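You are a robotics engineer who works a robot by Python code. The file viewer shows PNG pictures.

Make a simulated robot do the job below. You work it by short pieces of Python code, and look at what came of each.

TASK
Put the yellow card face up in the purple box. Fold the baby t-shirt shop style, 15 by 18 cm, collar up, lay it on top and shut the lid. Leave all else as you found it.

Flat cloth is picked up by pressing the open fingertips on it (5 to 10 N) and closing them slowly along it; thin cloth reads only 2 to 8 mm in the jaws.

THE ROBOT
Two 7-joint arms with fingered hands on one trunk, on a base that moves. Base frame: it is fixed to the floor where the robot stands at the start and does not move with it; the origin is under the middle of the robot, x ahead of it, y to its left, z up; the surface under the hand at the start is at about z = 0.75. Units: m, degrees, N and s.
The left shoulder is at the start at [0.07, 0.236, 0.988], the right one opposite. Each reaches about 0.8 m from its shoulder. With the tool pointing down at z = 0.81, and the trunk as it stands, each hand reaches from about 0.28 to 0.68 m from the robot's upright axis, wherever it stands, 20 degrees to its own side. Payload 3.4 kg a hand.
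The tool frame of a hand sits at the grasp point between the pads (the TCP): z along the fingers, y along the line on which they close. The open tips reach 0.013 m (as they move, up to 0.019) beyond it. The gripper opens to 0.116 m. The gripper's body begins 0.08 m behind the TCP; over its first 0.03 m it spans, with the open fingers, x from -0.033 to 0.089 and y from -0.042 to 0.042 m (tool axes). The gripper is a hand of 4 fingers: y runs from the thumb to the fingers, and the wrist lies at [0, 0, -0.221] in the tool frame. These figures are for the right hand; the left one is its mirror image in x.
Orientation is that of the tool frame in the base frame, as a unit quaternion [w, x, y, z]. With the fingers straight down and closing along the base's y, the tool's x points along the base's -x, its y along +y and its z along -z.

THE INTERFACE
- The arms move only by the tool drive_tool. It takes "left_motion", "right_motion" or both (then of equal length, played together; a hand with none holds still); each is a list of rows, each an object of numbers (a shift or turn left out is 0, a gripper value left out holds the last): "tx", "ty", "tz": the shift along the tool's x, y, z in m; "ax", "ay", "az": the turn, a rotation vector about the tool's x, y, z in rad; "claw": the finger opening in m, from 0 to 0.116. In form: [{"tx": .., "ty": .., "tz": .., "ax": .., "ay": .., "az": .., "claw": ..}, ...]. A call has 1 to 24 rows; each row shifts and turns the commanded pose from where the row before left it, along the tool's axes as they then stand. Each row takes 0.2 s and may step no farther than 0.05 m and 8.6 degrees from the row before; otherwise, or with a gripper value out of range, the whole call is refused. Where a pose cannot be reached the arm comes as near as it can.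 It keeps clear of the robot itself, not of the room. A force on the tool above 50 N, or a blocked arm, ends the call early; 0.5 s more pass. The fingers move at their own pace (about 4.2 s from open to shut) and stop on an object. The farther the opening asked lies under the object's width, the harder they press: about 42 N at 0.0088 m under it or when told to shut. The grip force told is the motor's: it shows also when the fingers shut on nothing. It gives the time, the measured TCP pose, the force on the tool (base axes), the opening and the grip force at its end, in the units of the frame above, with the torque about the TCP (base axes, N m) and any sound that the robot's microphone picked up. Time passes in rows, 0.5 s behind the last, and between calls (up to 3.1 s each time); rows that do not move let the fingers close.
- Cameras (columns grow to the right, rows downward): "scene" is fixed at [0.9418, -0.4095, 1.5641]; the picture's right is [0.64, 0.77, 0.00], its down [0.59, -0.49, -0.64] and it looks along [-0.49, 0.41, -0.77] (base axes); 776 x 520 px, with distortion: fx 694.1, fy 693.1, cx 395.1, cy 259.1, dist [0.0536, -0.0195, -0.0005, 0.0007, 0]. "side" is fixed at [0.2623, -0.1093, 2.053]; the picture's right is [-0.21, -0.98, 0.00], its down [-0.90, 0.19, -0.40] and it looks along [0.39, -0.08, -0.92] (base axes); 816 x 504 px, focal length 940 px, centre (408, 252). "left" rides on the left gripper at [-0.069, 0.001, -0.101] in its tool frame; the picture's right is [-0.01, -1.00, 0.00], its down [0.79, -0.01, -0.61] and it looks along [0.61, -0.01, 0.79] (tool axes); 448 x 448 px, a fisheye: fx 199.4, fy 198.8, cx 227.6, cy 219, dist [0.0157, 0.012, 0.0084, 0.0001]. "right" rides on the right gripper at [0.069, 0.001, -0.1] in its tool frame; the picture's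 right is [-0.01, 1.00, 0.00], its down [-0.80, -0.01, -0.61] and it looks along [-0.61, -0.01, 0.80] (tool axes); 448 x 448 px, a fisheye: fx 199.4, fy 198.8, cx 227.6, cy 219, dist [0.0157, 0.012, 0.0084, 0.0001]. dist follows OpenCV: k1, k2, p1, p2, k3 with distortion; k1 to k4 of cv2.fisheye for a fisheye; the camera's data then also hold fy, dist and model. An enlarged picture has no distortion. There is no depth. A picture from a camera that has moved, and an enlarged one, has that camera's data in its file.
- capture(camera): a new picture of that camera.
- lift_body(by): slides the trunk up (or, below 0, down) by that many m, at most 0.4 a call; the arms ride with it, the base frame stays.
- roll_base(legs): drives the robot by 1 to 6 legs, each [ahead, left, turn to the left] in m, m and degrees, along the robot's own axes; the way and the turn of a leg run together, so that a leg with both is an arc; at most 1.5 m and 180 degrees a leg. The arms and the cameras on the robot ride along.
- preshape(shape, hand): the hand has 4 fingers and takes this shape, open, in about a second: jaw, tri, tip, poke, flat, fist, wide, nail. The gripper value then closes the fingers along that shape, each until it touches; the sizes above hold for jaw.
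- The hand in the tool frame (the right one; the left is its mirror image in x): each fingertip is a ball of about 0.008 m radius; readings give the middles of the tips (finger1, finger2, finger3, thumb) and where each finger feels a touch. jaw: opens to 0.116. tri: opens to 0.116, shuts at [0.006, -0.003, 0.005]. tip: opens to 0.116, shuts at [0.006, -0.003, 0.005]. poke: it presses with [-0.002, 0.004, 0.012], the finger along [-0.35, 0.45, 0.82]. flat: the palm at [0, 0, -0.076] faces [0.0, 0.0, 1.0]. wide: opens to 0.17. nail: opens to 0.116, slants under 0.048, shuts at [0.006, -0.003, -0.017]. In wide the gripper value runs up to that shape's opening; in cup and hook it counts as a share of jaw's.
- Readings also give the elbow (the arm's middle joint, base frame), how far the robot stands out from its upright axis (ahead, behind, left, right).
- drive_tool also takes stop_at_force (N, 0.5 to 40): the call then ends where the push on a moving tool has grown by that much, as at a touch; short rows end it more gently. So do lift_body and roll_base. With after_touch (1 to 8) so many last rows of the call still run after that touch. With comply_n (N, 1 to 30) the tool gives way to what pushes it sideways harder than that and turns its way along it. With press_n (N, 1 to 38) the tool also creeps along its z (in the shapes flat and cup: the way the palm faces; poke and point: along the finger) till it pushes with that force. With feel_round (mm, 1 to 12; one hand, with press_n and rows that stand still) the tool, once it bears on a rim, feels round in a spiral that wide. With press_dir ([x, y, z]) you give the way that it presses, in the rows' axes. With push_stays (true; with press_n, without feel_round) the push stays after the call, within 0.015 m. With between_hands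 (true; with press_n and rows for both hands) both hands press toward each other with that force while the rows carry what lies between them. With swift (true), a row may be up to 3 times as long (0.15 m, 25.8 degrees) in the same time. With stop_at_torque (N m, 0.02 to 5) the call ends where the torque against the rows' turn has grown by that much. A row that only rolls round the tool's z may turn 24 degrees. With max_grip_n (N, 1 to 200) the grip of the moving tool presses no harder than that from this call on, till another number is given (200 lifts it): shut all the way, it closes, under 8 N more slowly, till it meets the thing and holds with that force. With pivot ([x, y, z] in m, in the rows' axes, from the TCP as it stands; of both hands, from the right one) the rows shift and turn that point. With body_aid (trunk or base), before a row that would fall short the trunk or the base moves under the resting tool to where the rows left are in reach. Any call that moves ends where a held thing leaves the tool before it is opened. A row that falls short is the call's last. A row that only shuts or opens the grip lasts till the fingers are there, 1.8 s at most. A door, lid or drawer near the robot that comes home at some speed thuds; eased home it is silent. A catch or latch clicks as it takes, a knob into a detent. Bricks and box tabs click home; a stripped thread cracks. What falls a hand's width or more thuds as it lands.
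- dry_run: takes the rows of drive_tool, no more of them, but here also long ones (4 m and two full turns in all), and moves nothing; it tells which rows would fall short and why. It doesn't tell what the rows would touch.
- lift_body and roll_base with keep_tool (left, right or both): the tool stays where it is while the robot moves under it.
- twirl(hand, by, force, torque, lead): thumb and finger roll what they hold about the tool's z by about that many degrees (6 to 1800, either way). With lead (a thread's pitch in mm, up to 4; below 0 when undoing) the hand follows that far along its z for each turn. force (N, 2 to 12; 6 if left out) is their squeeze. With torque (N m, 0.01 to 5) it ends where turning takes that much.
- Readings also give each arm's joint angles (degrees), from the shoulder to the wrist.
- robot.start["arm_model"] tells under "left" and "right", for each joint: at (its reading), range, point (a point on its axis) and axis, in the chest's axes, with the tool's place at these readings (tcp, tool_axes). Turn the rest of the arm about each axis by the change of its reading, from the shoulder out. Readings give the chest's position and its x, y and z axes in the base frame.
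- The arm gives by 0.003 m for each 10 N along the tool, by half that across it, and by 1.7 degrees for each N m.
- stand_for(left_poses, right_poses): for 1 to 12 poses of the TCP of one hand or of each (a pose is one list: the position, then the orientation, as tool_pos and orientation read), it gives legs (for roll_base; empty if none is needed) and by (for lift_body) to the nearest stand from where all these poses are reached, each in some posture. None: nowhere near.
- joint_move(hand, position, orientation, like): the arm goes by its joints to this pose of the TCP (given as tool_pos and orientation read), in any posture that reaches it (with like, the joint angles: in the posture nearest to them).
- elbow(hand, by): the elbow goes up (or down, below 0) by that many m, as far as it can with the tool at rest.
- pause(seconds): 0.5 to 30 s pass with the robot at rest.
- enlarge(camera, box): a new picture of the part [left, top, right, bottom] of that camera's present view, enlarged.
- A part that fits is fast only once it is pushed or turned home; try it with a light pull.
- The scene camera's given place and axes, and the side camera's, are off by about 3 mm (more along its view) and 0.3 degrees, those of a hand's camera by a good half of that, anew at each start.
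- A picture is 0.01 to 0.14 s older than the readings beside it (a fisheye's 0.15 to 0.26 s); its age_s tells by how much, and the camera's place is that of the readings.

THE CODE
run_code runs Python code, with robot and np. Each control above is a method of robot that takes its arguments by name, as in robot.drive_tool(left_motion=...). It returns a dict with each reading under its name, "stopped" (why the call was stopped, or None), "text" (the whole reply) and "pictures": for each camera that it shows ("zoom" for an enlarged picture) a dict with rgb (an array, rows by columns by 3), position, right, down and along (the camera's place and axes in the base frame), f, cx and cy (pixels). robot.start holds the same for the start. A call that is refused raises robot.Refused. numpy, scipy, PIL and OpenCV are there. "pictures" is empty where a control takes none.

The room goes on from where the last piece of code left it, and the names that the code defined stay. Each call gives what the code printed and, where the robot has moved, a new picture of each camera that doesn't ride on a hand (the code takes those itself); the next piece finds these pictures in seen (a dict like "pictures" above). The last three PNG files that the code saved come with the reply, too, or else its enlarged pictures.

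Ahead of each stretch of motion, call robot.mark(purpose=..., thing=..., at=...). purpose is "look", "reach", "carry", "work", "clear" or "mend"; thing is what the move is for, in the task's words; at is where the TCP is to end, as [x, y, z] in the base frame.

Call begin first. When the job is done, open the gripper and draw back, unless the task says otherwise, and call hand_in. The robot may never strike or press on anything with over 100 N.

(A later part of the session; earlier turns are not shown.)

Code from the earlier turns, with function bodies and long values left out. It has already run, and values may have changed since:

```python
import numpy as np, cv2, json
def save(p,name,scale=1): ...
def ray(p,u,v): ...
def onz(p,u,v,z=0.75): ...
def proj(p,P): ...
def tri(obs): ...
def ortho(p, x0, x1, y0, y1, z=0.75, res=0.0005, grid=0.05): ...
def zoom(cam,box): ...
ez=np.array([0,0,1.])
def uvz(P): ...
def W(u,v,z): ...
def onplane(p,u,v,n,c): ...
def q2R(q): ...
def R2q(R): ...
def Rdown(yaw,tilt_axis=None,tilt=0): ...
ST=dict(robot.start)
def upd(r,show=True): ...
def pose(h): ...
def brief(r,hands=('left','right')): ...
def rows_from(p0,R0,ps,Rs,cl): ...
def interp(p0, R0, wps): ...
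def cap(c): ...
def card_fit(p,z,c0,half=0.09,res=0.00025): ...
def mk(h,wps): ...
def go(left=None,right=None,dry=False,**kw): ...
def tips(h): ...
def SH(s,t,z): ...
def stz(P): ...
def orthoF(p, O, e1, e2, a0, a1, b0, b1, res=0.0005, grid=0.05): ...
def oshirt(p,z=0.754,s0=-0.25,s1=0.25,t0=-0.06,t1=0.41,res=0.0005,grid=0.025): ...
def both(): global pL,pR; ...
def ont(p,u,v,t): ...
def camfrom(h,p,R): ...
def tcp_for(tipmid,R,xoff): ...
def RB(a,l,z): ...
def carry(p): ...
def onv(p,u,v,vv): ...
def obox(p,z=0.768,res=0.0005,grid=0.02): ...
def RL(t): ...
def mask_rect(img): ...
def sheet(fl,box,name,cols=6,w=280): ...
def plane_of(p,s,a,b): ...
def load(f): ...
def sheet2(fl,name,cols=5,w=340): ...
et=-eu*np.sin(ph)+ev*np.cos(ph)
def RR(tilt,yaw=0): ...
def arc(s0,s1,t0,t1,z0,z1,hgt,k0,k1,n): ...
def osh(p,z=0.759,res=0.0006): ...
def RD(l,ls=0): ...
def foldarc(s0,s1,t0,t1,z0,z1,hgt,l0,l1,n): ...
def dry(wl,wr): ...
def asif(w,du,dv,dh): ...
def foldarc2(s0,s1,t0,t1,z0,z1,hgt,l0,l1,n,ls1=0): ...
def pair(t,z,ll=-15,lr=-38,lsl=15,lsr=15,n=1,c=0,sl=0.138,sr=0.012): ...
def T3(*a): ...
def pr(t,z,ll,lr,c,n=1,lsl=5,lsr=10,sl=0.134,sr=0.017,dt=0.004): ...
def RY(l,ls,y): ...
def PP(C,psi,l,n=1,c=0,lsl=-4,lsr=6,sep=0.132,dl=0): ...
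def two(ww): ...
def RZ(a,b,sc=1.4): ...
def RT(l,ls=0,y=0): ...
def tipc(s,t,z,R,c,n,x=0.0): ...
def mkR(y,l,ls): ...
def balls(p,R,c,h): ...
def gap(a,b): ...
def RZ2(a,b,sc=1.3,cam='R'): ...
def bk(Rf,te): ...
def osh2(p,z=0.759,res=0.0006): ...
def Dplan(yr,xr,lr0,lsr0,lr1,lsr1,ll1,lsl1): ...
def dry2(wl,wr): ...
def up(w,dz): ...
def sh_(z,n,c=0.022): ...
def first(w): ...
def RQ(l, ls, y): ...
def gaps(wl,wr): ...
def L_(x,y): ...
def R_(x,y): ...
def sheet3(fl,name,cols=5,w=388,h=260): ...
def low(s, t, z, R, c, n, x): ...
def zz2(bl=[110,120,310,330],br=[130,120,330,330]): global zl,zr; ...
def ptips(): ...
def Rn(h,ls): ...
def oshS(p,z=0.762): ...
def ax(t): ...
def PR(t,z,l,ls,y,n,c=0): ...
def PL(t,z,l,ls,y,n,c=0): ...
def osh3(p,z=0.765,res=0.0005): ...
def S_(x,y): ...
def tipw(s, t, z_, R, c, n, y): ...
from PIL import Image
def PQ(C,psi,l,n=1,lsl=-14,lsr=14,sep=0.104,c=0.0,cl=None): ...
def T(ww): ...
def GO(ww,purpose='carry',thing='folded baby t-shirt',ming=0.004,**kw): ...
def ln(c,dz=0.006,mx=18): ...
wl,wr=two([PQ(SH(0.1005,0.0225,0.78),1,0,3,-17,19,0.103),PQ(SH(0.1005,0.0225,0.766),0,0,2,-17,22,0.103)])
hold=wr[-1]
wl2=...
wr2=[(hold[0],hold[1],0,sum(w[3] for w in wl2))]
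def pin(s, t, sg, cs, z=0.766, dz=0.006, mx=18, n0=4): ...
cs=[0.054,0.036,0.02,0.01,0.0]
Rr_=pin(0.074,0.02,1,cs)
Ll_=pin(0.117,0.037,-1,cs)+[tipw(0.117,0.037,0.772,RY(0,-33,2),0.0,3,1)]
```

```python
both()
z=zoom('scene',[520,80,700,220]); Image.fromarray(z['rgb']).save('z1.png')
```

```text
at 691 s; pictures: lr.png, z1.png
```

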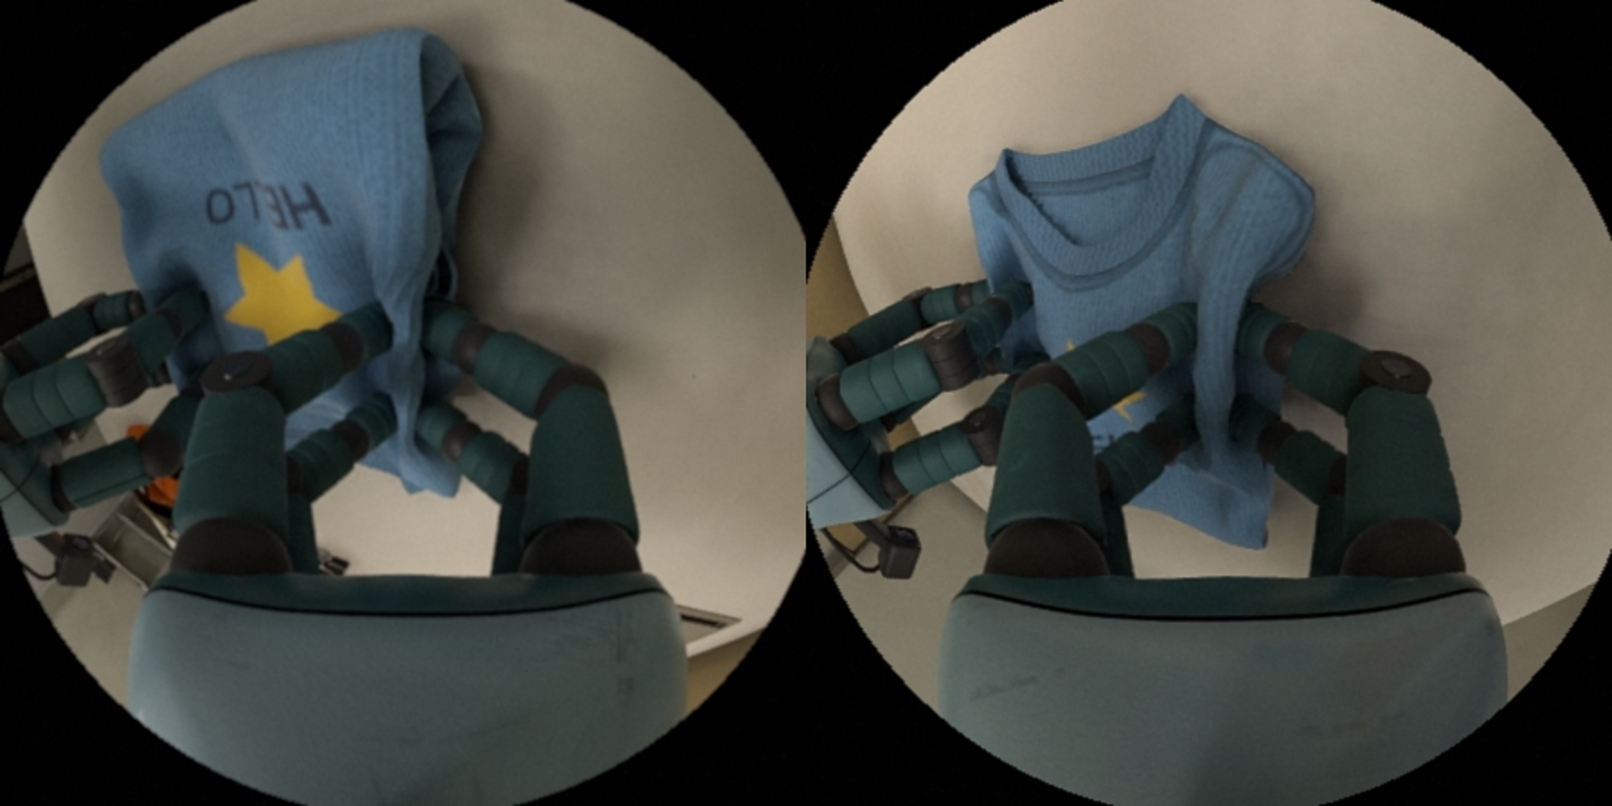

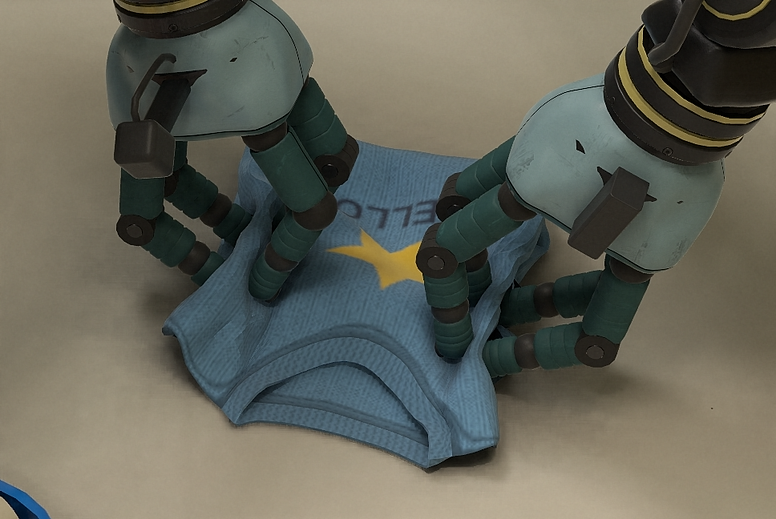

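```python
wl2=[tipw(0.145,0.025,0.773,RY(0,-14,2),0.016,1,1),tipw(0.145,0.025,0.774,RY(0,-12,2),0.024,2,1),tipw(0.145,0.025,0.777,RY(0,-10,2),0.038,3,1),tipw(0.141,0.026,0.788,RY(0,-8,2),0.054,3,1)]
d=dry(wl2,None); print(d)
robot.mark(purpose='mend',thing='folded baby t-shirt',at=[float(x) for x in wl2[-1][0]])
if d.strip()=='every row is in reach': r=go(left=wl2)
ptips()
```

```text
every row is in reach
t 694.1 stopped None | clock: 694.1
  left p [0.5572, 0.4581, 0.7883] uvz [0.6373 0.3378 0.7883] F [-0.7, 0.5, -0.9] w 0.0536 g 0.1 q [83.7, 27.8, -105.2, 64.8, -81.1, 76.3, 49.5] elb [0.4184 0.4966 1.106 ]
   left joints allow a turn about the tool's z of: [220.0, -120.0]
left [array([0.1406, 0.0441, 0.7876]), array([0.1416, 0.007 , 0.7895]), array([0.2109, 0.0092, 0.7784]), array([0.2101, 0.0466, 0.7786])]
right [array([0.0416, 0.0016, 0.7677]), array([0.0389, 0.0394, 0.7662]), array([0.0563, 0.0397, 0.7744]), array([0.0575, 0.0029, 0.7734])]
at 694 s; pictures: scene, side
```

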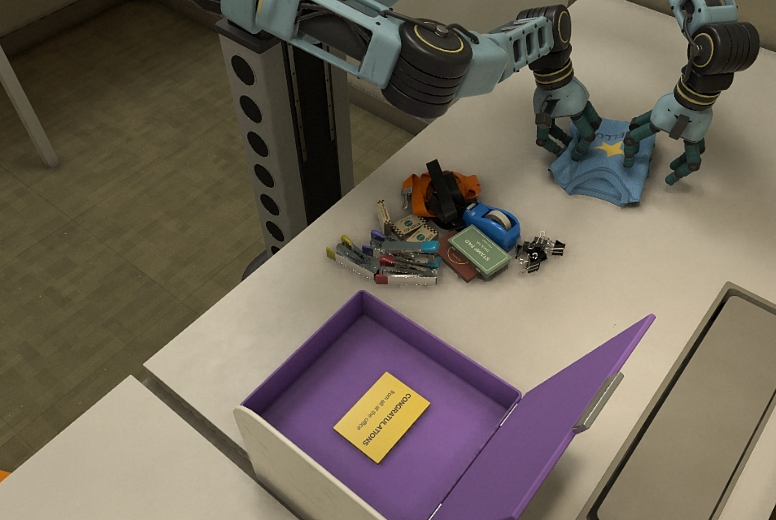

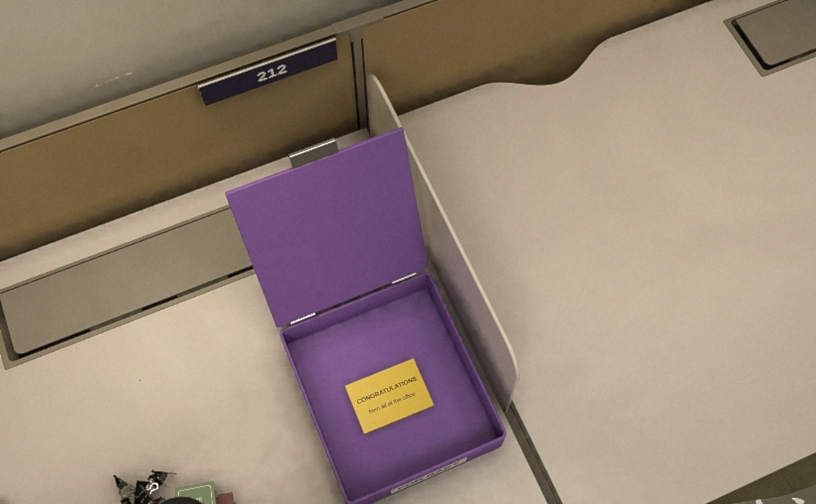

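```python
both()
z=zoom('scene',[520,80,700,220]); Image.fromarray(z['rgb']).save('z1.png')
pl=cap('left'); save(osh3(pl,0.757),'o.png',1.5)
```

```text
at 696 s; pictures: lr.png, z1.png, o.png
```

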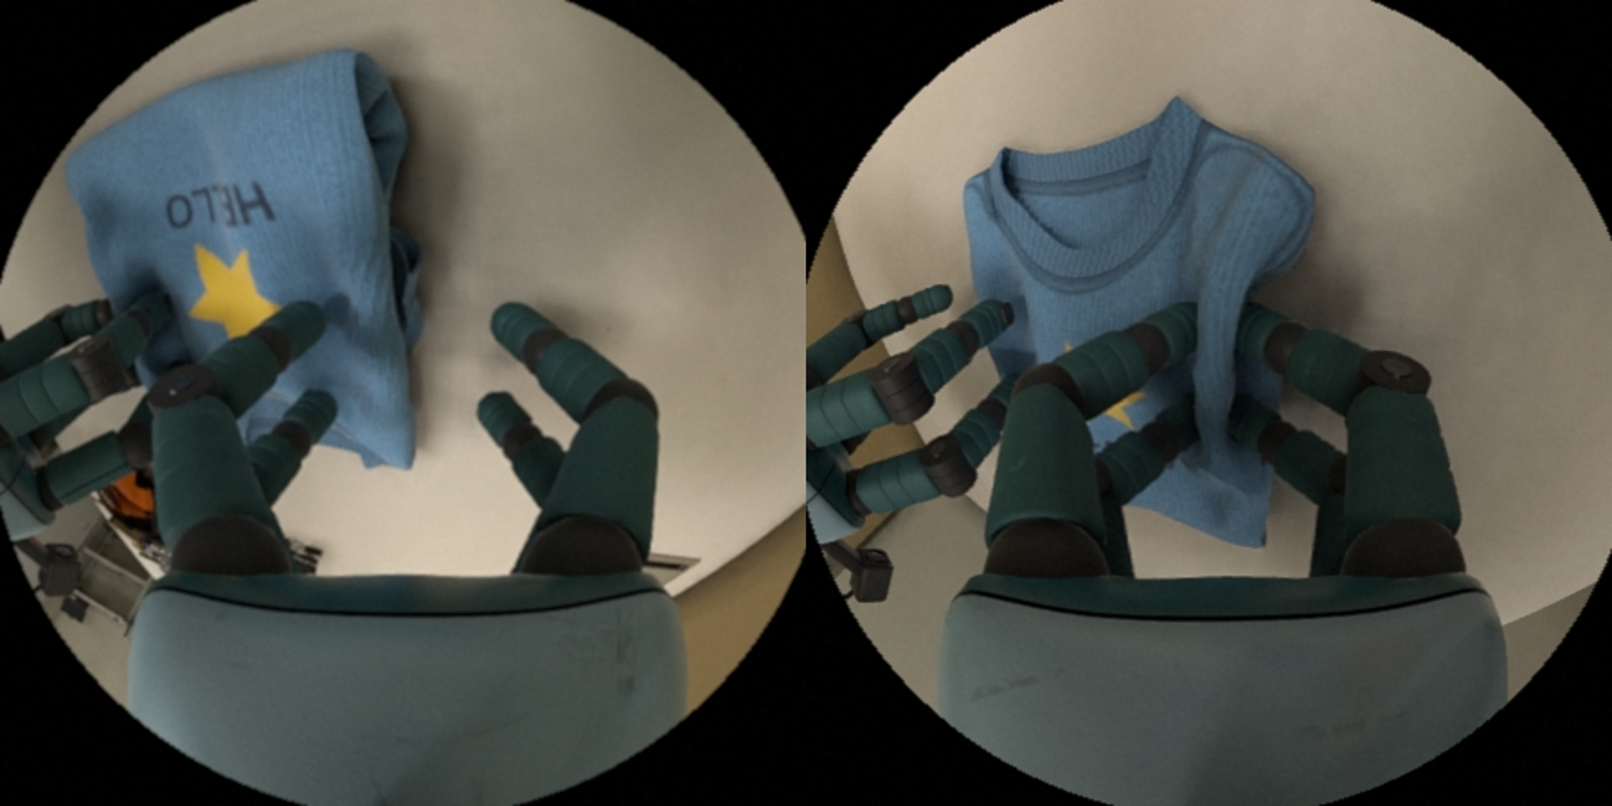

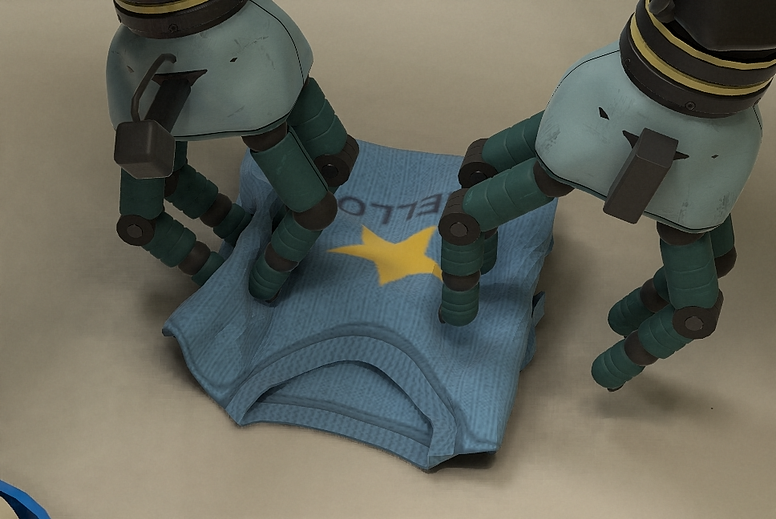

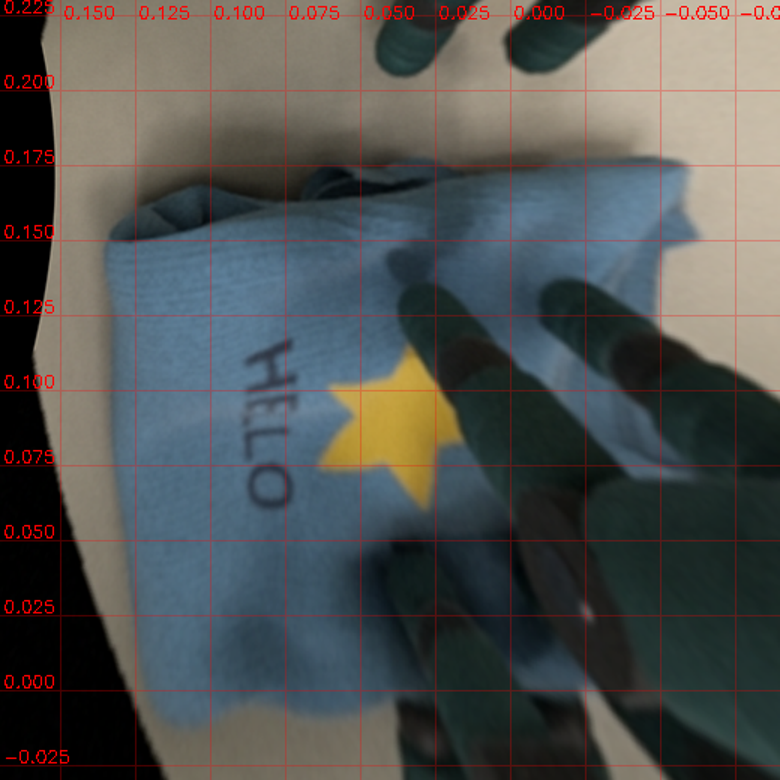

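```python
wl3=[tipw(0.128,0.032,0.794,RY(0,-7,2),0.054,1,1),tipw(0.118,0.037,0.791,RY(0,-6,2),0.054,1,1),tipw(0.117,0.037,0.769,RY(0,-5.5,2),0.054,3,1)]
pr,Rr=pose('right'); print([gap(w[:3],(pr,Rr,0.0)) for w in wl3])
d=dry(wl3,None); print(d)
robot.mark(purpose='mend',thing='folded baby t-shirt',at=[float(x) for x in wl3[-1][0]])
if d.strip()=='every row is in reach':
    r=go(left=wl3); T0=np.array(r['left_wrist_torque']); F0=np.array(r['left_wrist_force'])
    w=wl3[-1]; r=go(left=[(w[0]-ez*0.002,w[1],0.054,1),(w[0]-ez*0.002,w[1],0.054,3)],press_n=6)
    print(T0,r['left_wrist_torque'],(np.array(r['left_wrist_torque'])-T0)@et,(np.array(r['left_wrist_force'])-F0))
ptips()
```

```text
[0.021, 0.012, 0.009]
every row is in reach
t 700.4 stopped None | clock: 700.4
  left p [0.5306, 0.4591, 0.7707] uvz [0.6115 0.3441 0.7707] F [-0.6, 0.5, 0.1] w 0.0536 g 0.0 q [83.3, 33.5, -107.2, 76.1, -85.7, 71.7, 55.8] elb [0.4061 0.5215 1.105 ]
   left joints allow a turn about the tool's z of: [220.0, -120.0]
t 701.8 stopped None | clock: 701.8
  left p [0.5302, 0.4587, 0.7671] uvz [0.611  0.3438 0.7671] F [0.1, 0.1, 6.7] w 0.0533 g 0.0 q [82.9, 33.6, -107.2, 76.0, -86.1, 71.0, 55.7] elb [0.4061 0.5215 1.103 ]
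   left_touch: [-, -, -, [-0.0186, -0.0378, 0.013]]
   left joints allow a turn about the tool's z of: [220.0, -120.0]
[-0.11 -0.07  0.03] [-0.06, 0.03, 0.01] 0.07176855399225011 [ 0.7 -0.4  6.6]
left [array([0.1162, 0.0556, 0.7649]), array([0.117 , 0.0185, 0.7668]), array([0.1867, 0.0204, 0.7587]), array([0.1861, 0.0578, 0.7589])]
right [array([0.0411, 0.0015, 0.7678]), array([0.0386, 0.0393, 0.7663]), array([0.056 , 0.0395, 0.7745]), array([0.057 , 0.0027, 0.7735])]
at 702 s; pictures: scene, side
```

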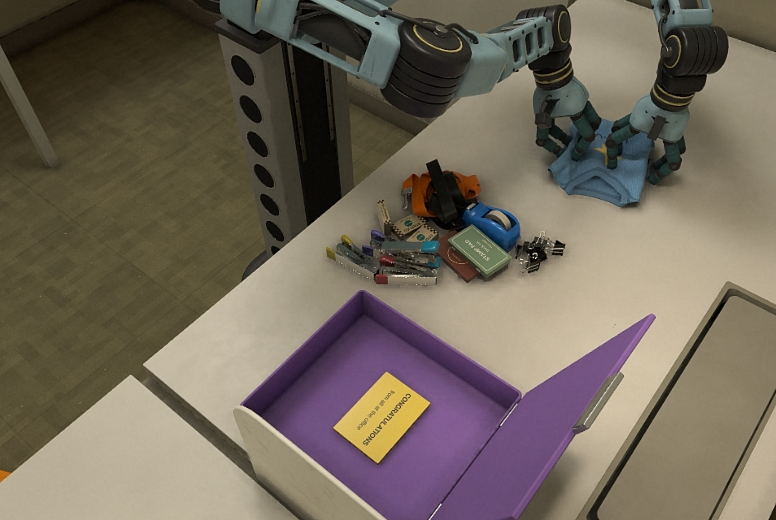

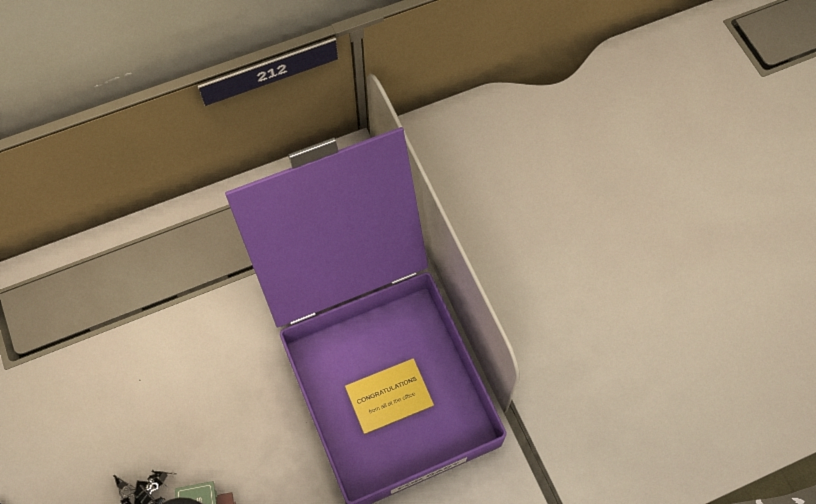

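```python
both()
z=zoom('scene',[520,80,700,220]); Image.fromarray(z['rgb']).save('z1.png')
```

```text
at 703 s; pictures: lr.png, z1.png
```

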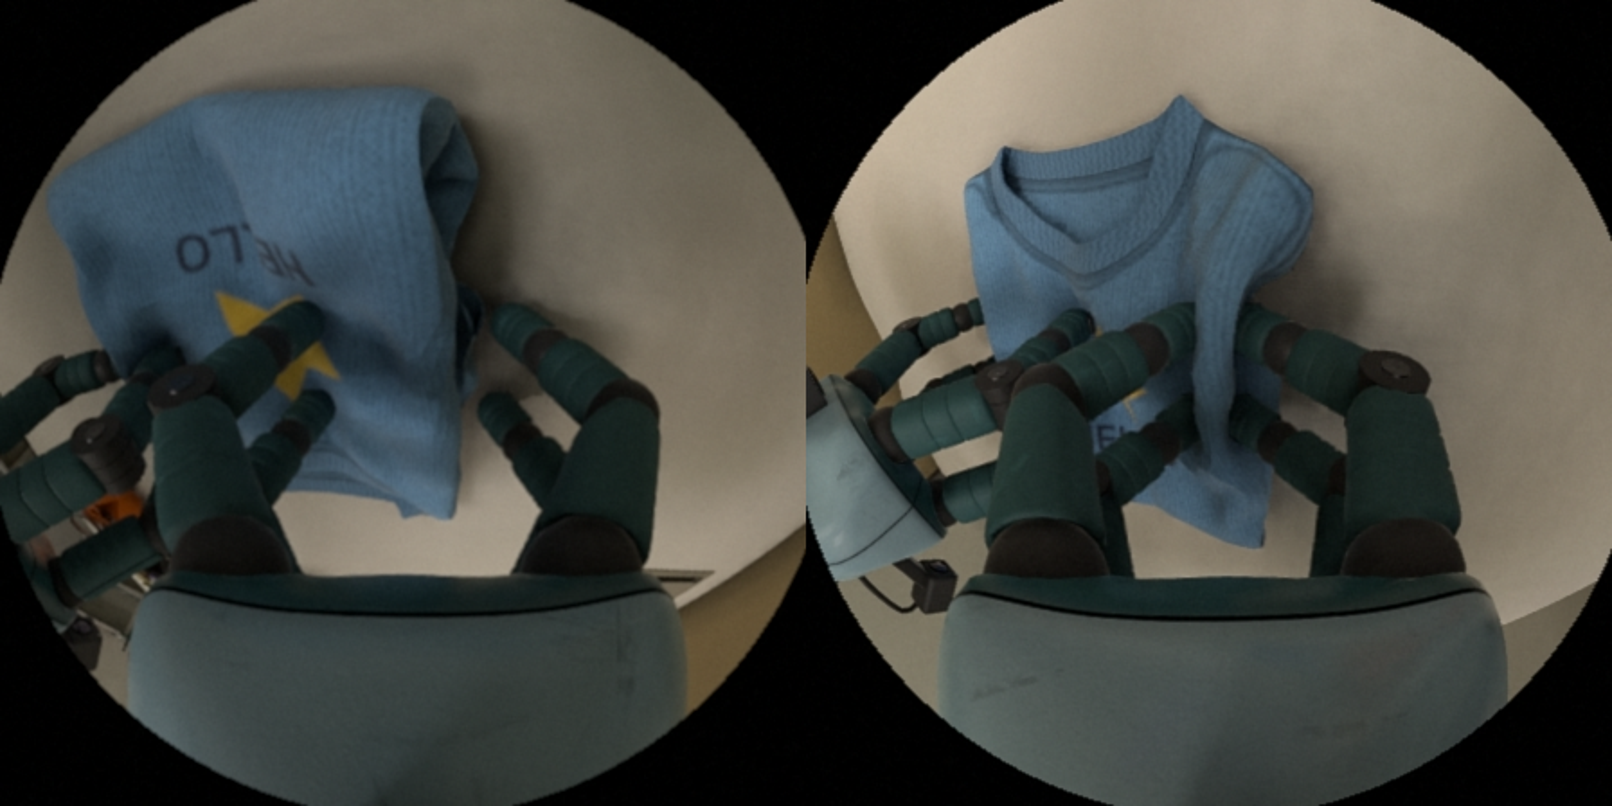

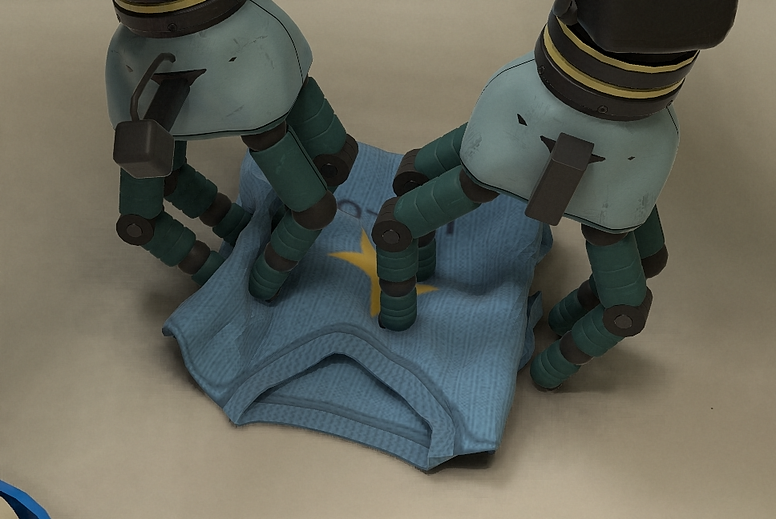

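```python
CMD={}
wl=pin(0.1165,0.037,-1,[0.050,0.046,0.042,0.038,0.034,0.030,0.026],z=0.7655,dz=0.0066,n0=1)
robot.mark(purpose='mend',thing='folded baby t-shirt',at=[float(x) for x in wl[-1][0]])
r=go(left=wl,press_n=6,max_grip_n=25); print((np.array(r['left_wrist_torque'])-T0)@et); ptips()
```

```text
t 705.5 stopped None | clock: 705.5
  left p [0.5169, 0.4529, 0.7658] uvz [0.5968 0.3408 0.7658] F [-0.1, -0.1, 3.3] w 0.0191 g 4.8 q [82.2, 33.8, -106.7, 76.3, -83.8, 72.9, 55.5] elb [0.4053 0.5227 1.1   ]
   left joints allow a turn about the tool's z of: [220.0, -120.0]
0.01355244561202301
left [array([0.1265, 0.056 , 0.7655]), array([0.1274, 0.0182, 0.7652]), array([0.149 , 0.0193, 0.7625]), array([0.1492, 0.0566, 0.7619])]
right [array([0.0414, 0.0016, 0.7679]), array([0.0388, 0.0394, 0.7664]), array([0.0562, 0.0396, 0.7746]), array([0.0573, 0.0028, 0.7736])]
at 706 s; pictures: scene, side
```

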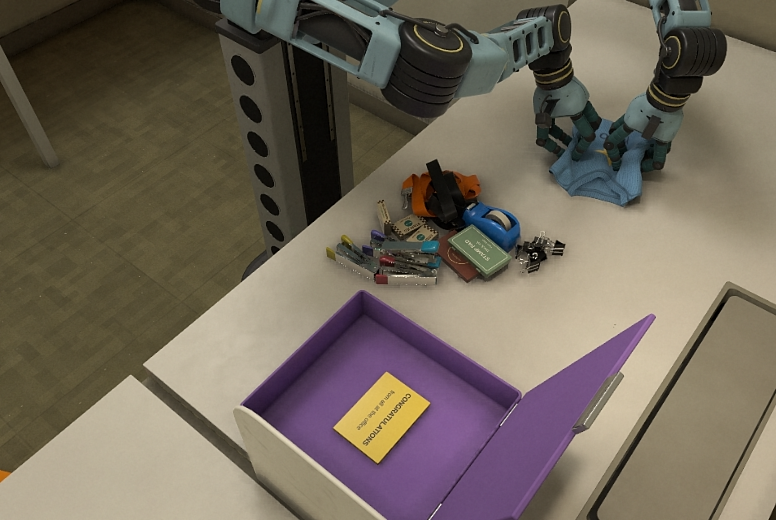

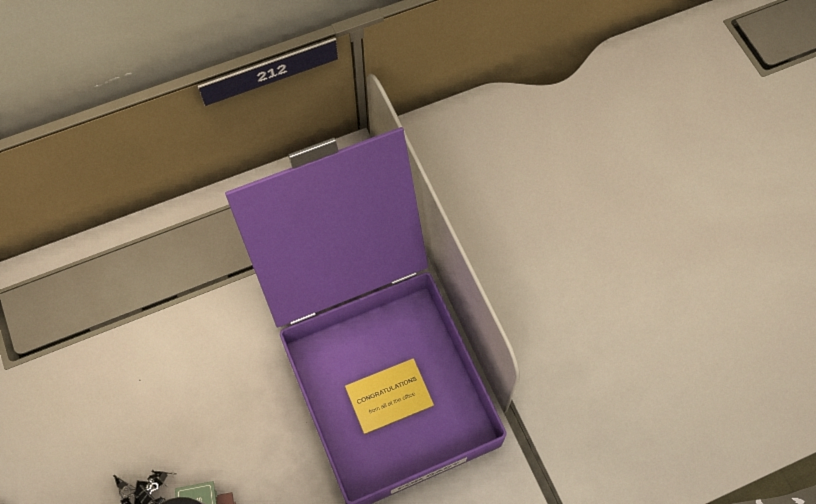

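```python
zz2([150,90,330,290],[60,100,260,300])
z=zoom('scene',[580,100,700,200]); Image.fromarray(z['rgb']).save('z1.png')
```

```text
at 706 s; pictures: zz.png, z1.png
```

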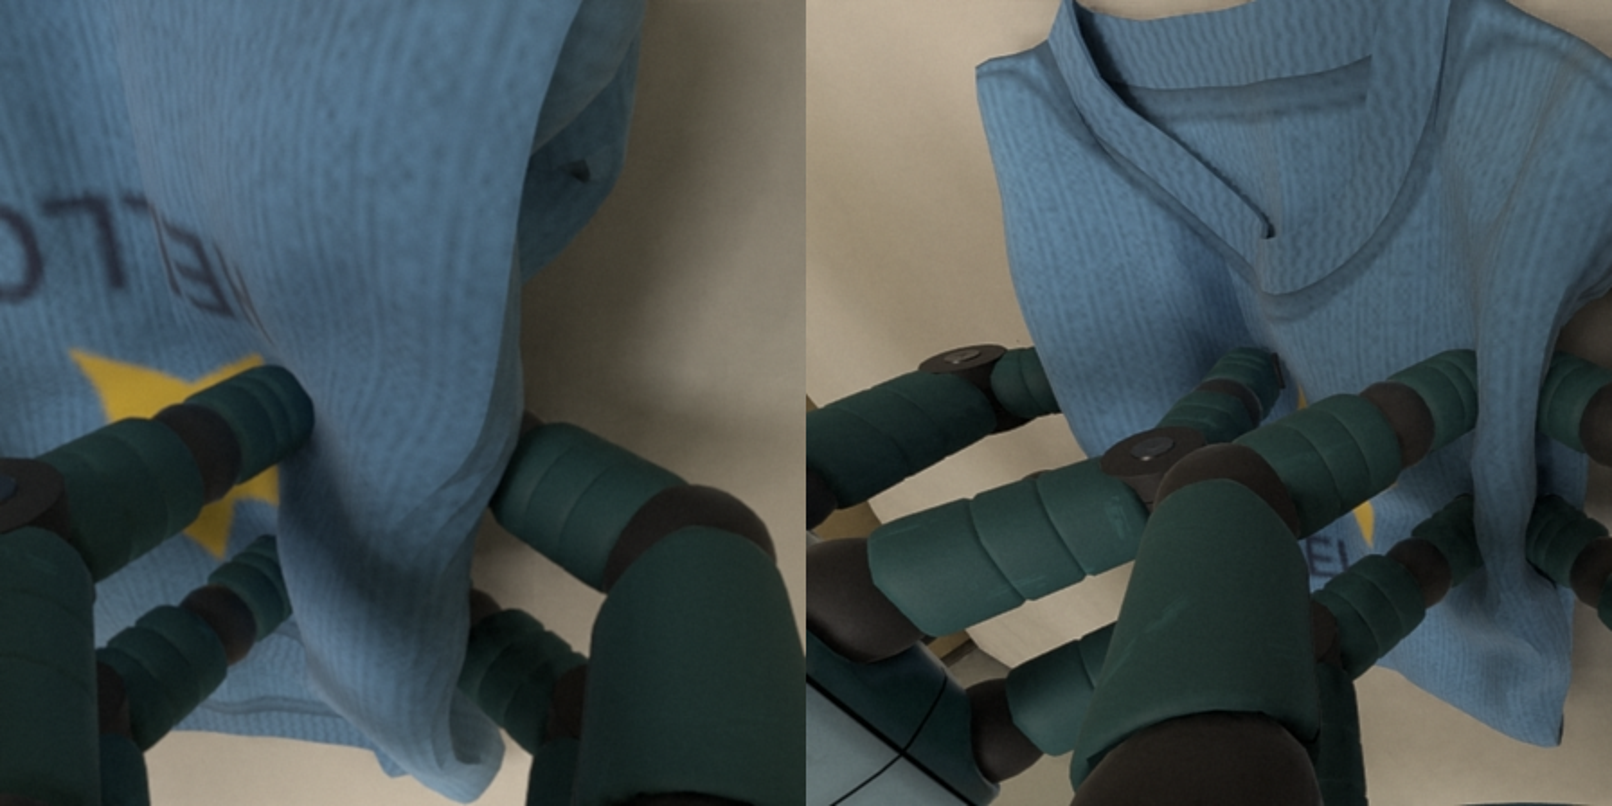

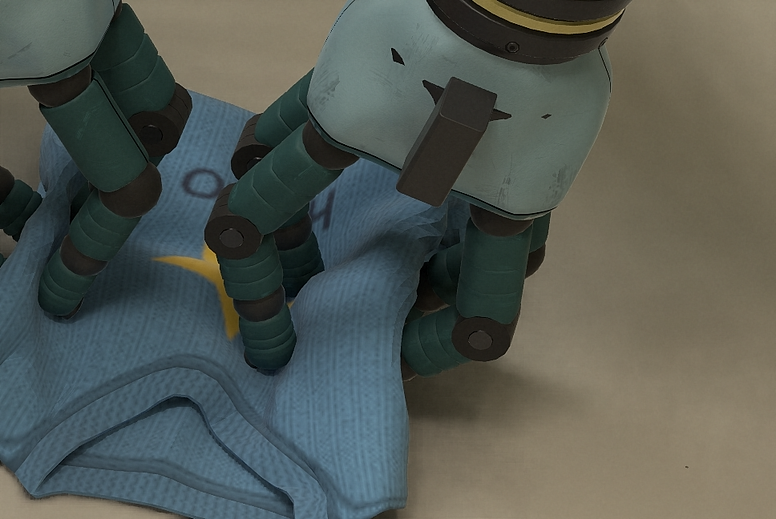

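```python
CMD={}
wl=[tipc(0.136,0.037,0.7625,RY(0,-12,2),0.016,1),tipc(0.135,0.037,0.7625,RY(0,-14,2),0.008,1),tipc(0.134,0.037,0.7625,RY(0,-15,2),0.0,1),tipc(0.134,0.037,0.7625,RY(0,-15,2),0.0,3)]
r=go(left=wl,press_n=6,max_grip_n=25); ptips()
```

```text
t 707.7 stopped None | clock: 707.7
  left p [0.515, 0.4506, 0.765] uvz [0.5945 0.3389 0.765 ] F [-0.1, 1.9, 6.0] w 0.014 g 24.9 q [80.4, 30.3, -105.1, 68.1, -78.3, 77.9, 49.8] elb [0.4114 0.5072 1.092 ]
   left joints allow a turn about the tool's z of: [220.0, -120.0]
left [array([0.1224, 0.0553, 0.7654]), array([0.1253, 0.0165, 0.7644]), array([0.1453, 0.017 , 0.7592]), array([0.1431, 0.0557, 0.7605])]
right [array([0.0414, 0.0017, 0.7678]), array([0.0388, 0.0395, 0.7663]), array([0.0562, 0.0398, 0.7745]), array([0.0573, 0.003 , 0.7735])]
at 708 s; pictures: scene, side
```

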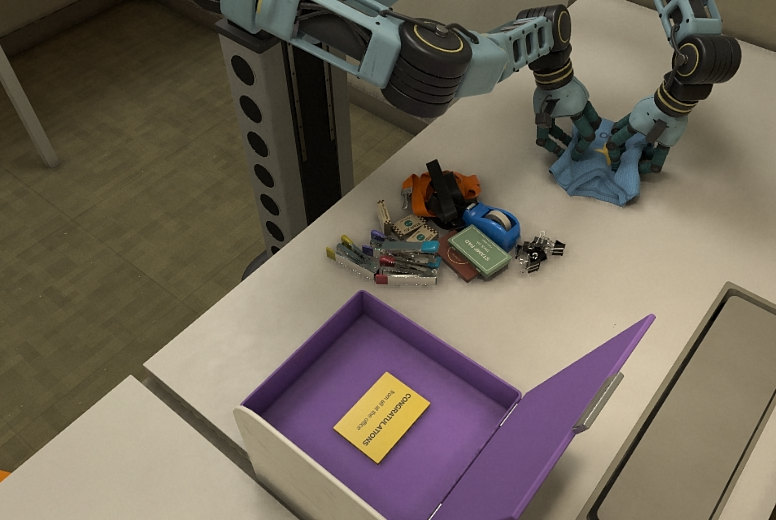

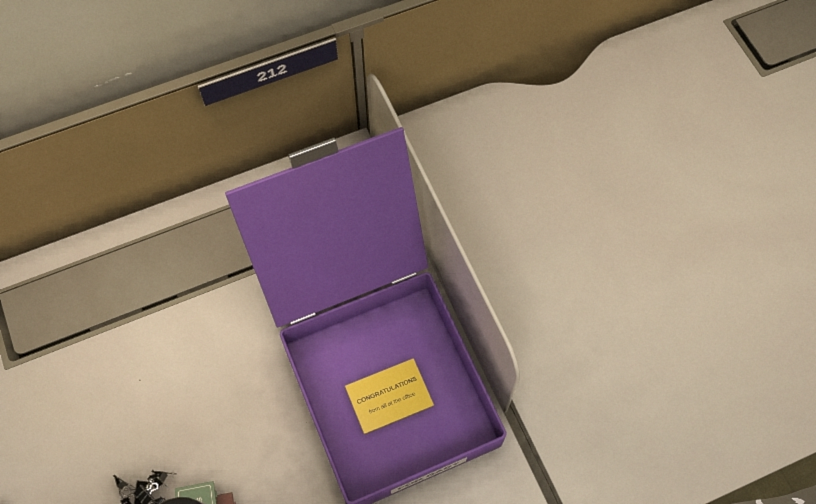

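```python
both()
z=zoom('scene',[520,80,700,220]); Image.fromarray(z['rgb']).save('z1.png')
```

```text
at 708 s; pictures: lr.png, z1.png
```

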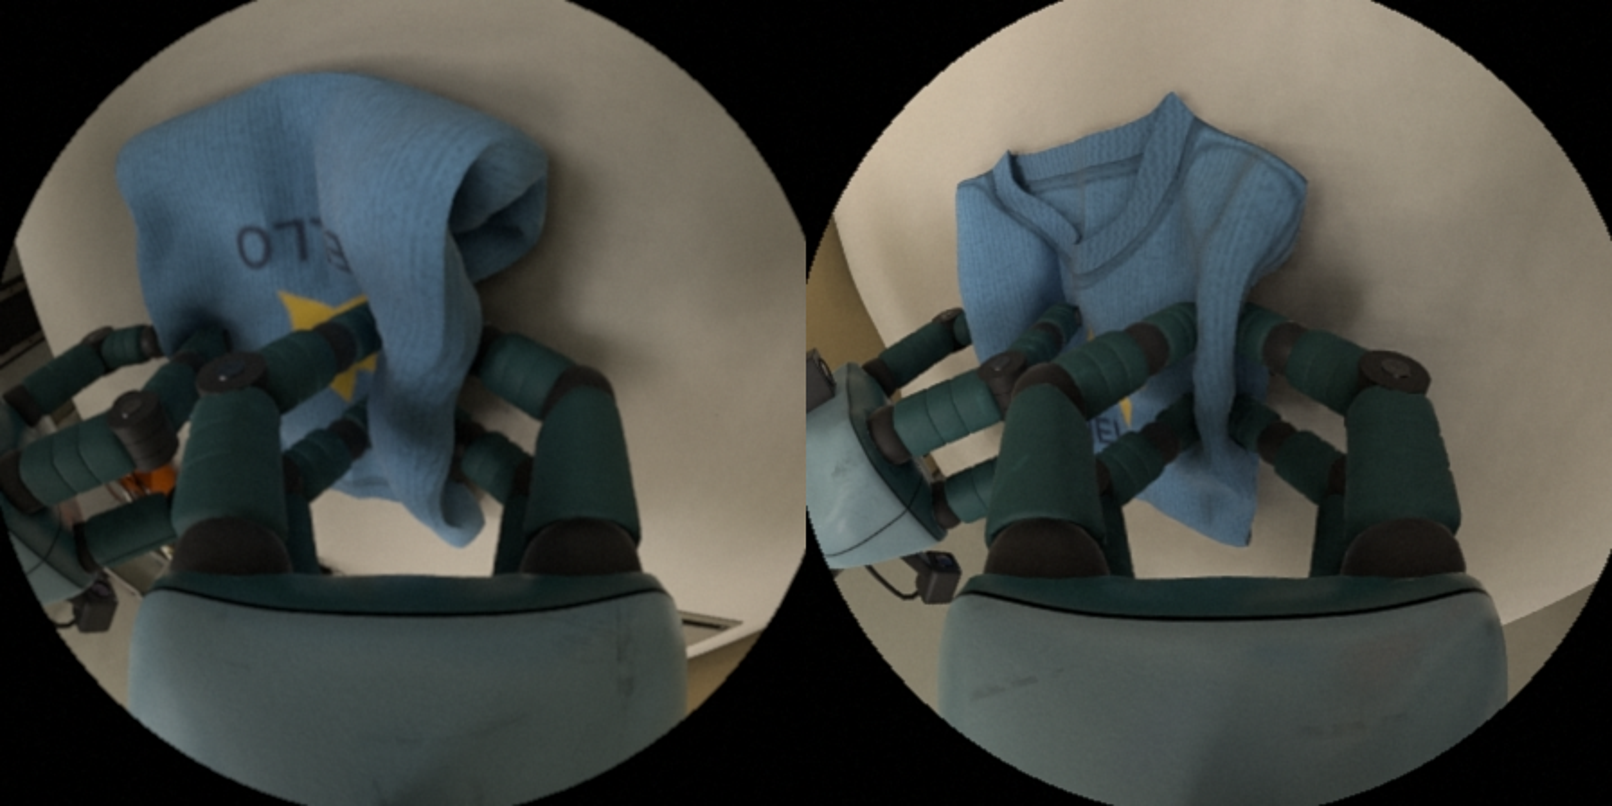

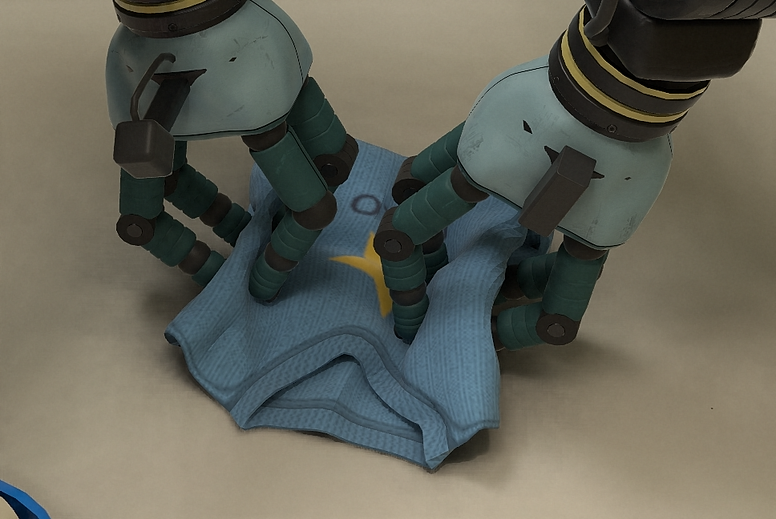

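```python
CMD={}
wl=[tipc(0.134,0.037,0.773,RY(0,-20,2),0.0,2),tipc(0.133,0.037,0.788,RY(0,-32,2),0.0,3)]
d=dry(wl,None); print(d)
robot.mark(purpose='mend',thing='folded baby t-shirt',at=[float(x) for x in wl[-1][0]])
if d.strip()=='every row is in reach': r=go(left=wl)
ptips()
```

```text
every row is in reach
t 709.4 stopped None | clock: 709.4
  left p [0.5158, 0.4514, 0.7901] uvz [0.5954 0.3395 0.7901] F [-1.4, -0.2, -1.5] w 0.0137 g 24.7 q [77.3, 17.3, -101.4, 38.3, -67.4, 97.2, 33.6] elb [0.4278 0.4477 1.077 ]
   left joints allow a turn about the tool's z of: [200.0, -140.0]
left [array([0.1241, 0.0558, 0.7938]), array([0.1254, 0.0174, 0.7929]), array([0.1432, 0.0185, 0.7838]), array([0.1426, 0.056 , 0.7831])]
right [array([0.0414, 0.0017, 0.7678]), array([0.0389, 0.0395, 0.7663]), array([0.0563, 0.0397, 0.7745]), array([0.0573, 0.0029, 0.7735])]
at 709 s; pictures: scene, side
```

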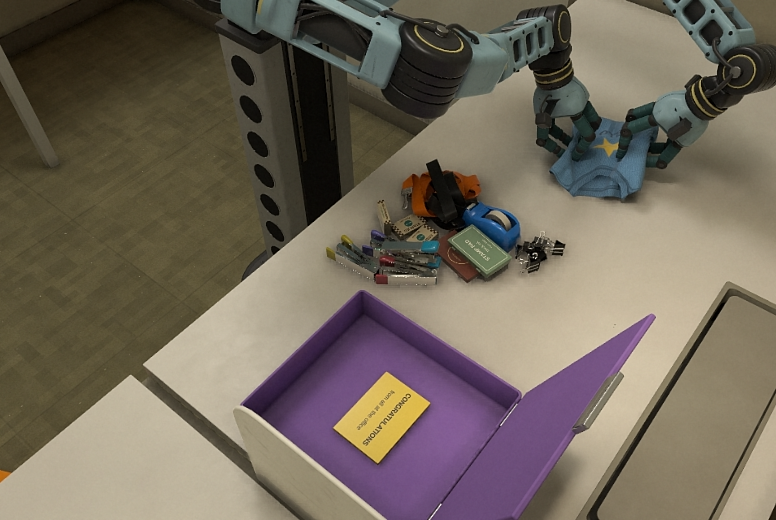

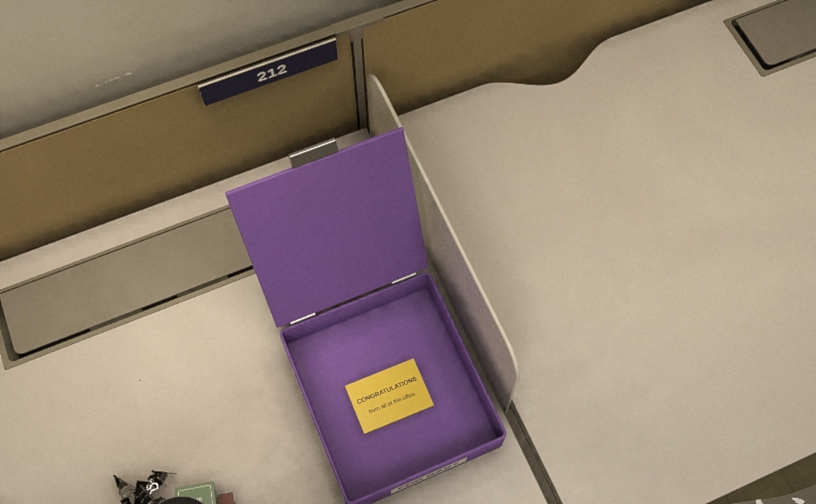

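```python
both()
z=zoom('scene',[550,95,690,215]); Image.fromarray(z['rgb']).save('z1.png')
```

```text
at 710 s; pictures: lr.png, z1.png
```

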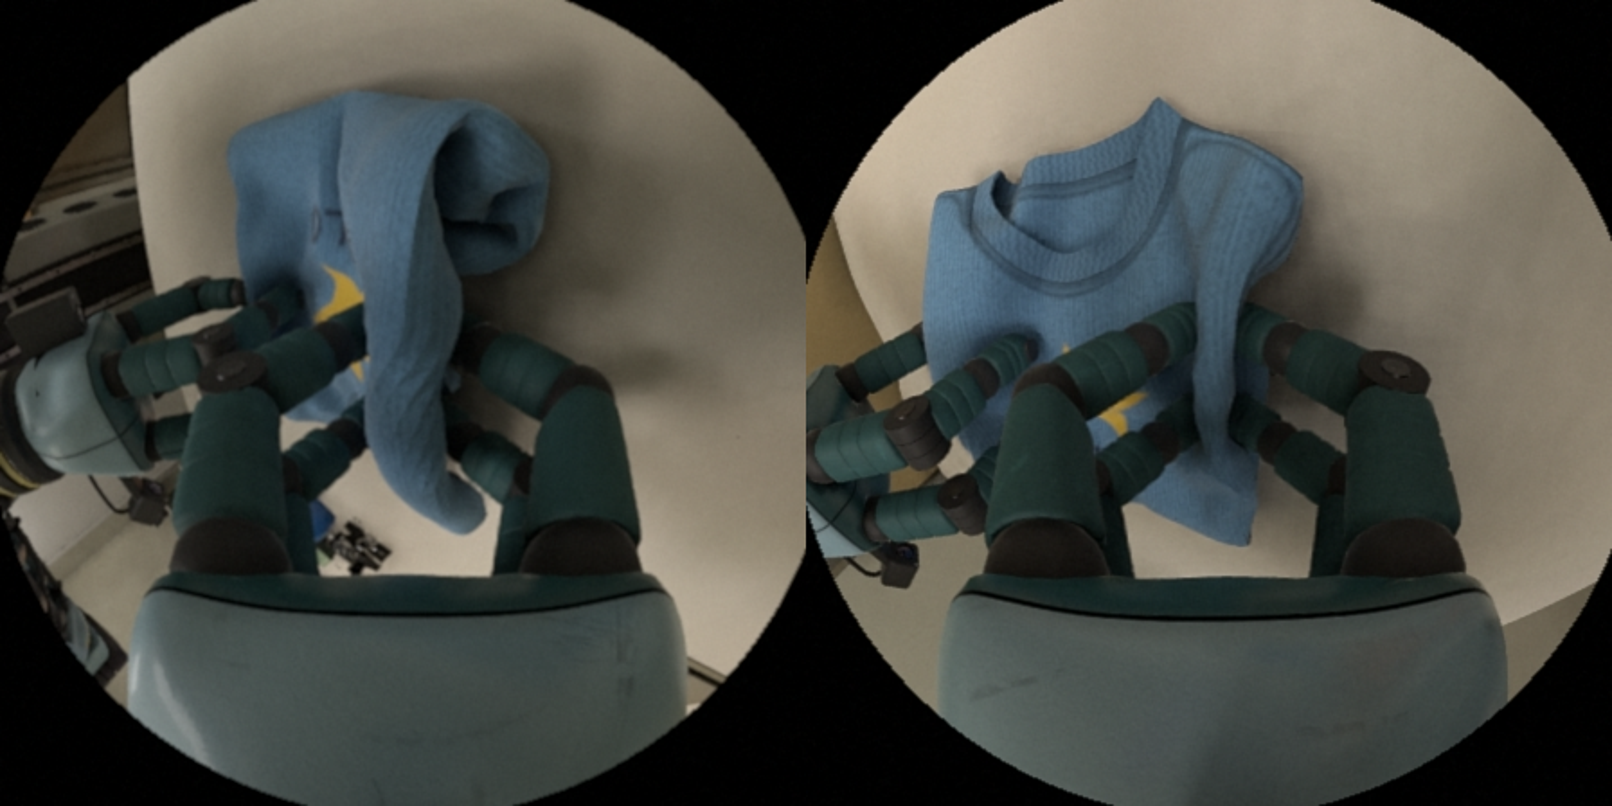

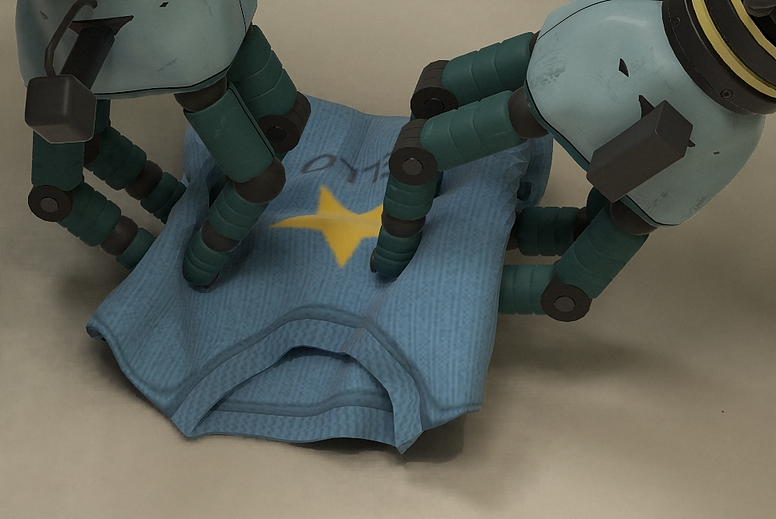

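```python
pr=cap('right')
for x,y in[(1268,375),(1270,345),(1262,460),(1255,500),(1250,545)]: print(stz(onz(pr,(x-806)/1.8,y/1.8,0.757)))
wl=[tipc(0.133,0.037,0.774,RY(0,-33,2),0.0,3),tipc(0.133,0.037,0.774,RY(0,-33,2),0.0,6)]
wr=[tipw(0.057,0.0215,0.774,RY(0,19,2),0.018,1,-1),tipw(0.057,0.0215,0.775,RY(0,15,2),0.026,2,-1),tipw(0.057,0.0215,0.778,RY(0,11,2),0.040,3,-1),tipw(0.061,0.022,0.789,RY(0,8,2),0.056,3,-1)]
r=GO(list(zip(wl[:1]+[wl[1][:3]+(0,)]*0,[]))) if False else None
print(gaps(wl,wr)); d=dry(wl,wr); print(d)
robot.mark(purpose='mend',thing='folded baby t-shirt',at=[float(x) for x in wr[-1][0]])
if d.strip()=='every row is in reach': r=go(left=wl,right=wr)
ptips()
```

```text
[0.0319 0.0261 0.757 ]
[0.0326 0.0134 0.757 ]
[0.0291 0.0721 0.757 ]
[0.029  0.1036 0.757 ]
[0.0268 0.1521 0.757 ]
[0.03, 0.027, 0.027, 0.023, 0.025, 0.026, 0.021, 0.021, 0.022]
every row is in reach
t 712.3 stopped None | clock: 712.3
  left p [0.5154, 0.451, 0.7757] uvz [0.595  0.3392 0.7757] F [-1.2, -0.1, -1.1] w 0.0137 g 24.8 q [75.0, 13.1, -101.6, 30.1, -67.5, 98.2, 29.6] elb [0.4278 0.4273 1.065 ]
  right p [0.4209, 0.3919, 0.7884] uvz [0.4906 0.3001 0.7884] F [0.2, 1.1, 0.1] w 0.0551 g 0.1 q [75.0, -9.8, -99.6, 76.1, -111.2, 77.8, 75.7] elb [ 0.4185 -0.0045  1.068 ]
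   left joints allow a turn about the tool's z of: [200.0, -140.0]
   right joints allow a turn about the tool's z of: [110.0, -250.0]
left [array([0.1237, 0.0556, 0.7796]), array([0.1249, 0.0173, 0.7788]), array([0.1425, 0.0183, 0.7693]), array([0.1419, 0.0558, 0.7685])]
right [array([-0.0092, -0.0005,  0.778 ]), array([-0.0098,  0.0379,  0.7781]), array([0.0607, 0.0404, 0.7882]), array([0.0624, 0.0033, 0.7884])]
at 712 s; pictures: scene, side
```

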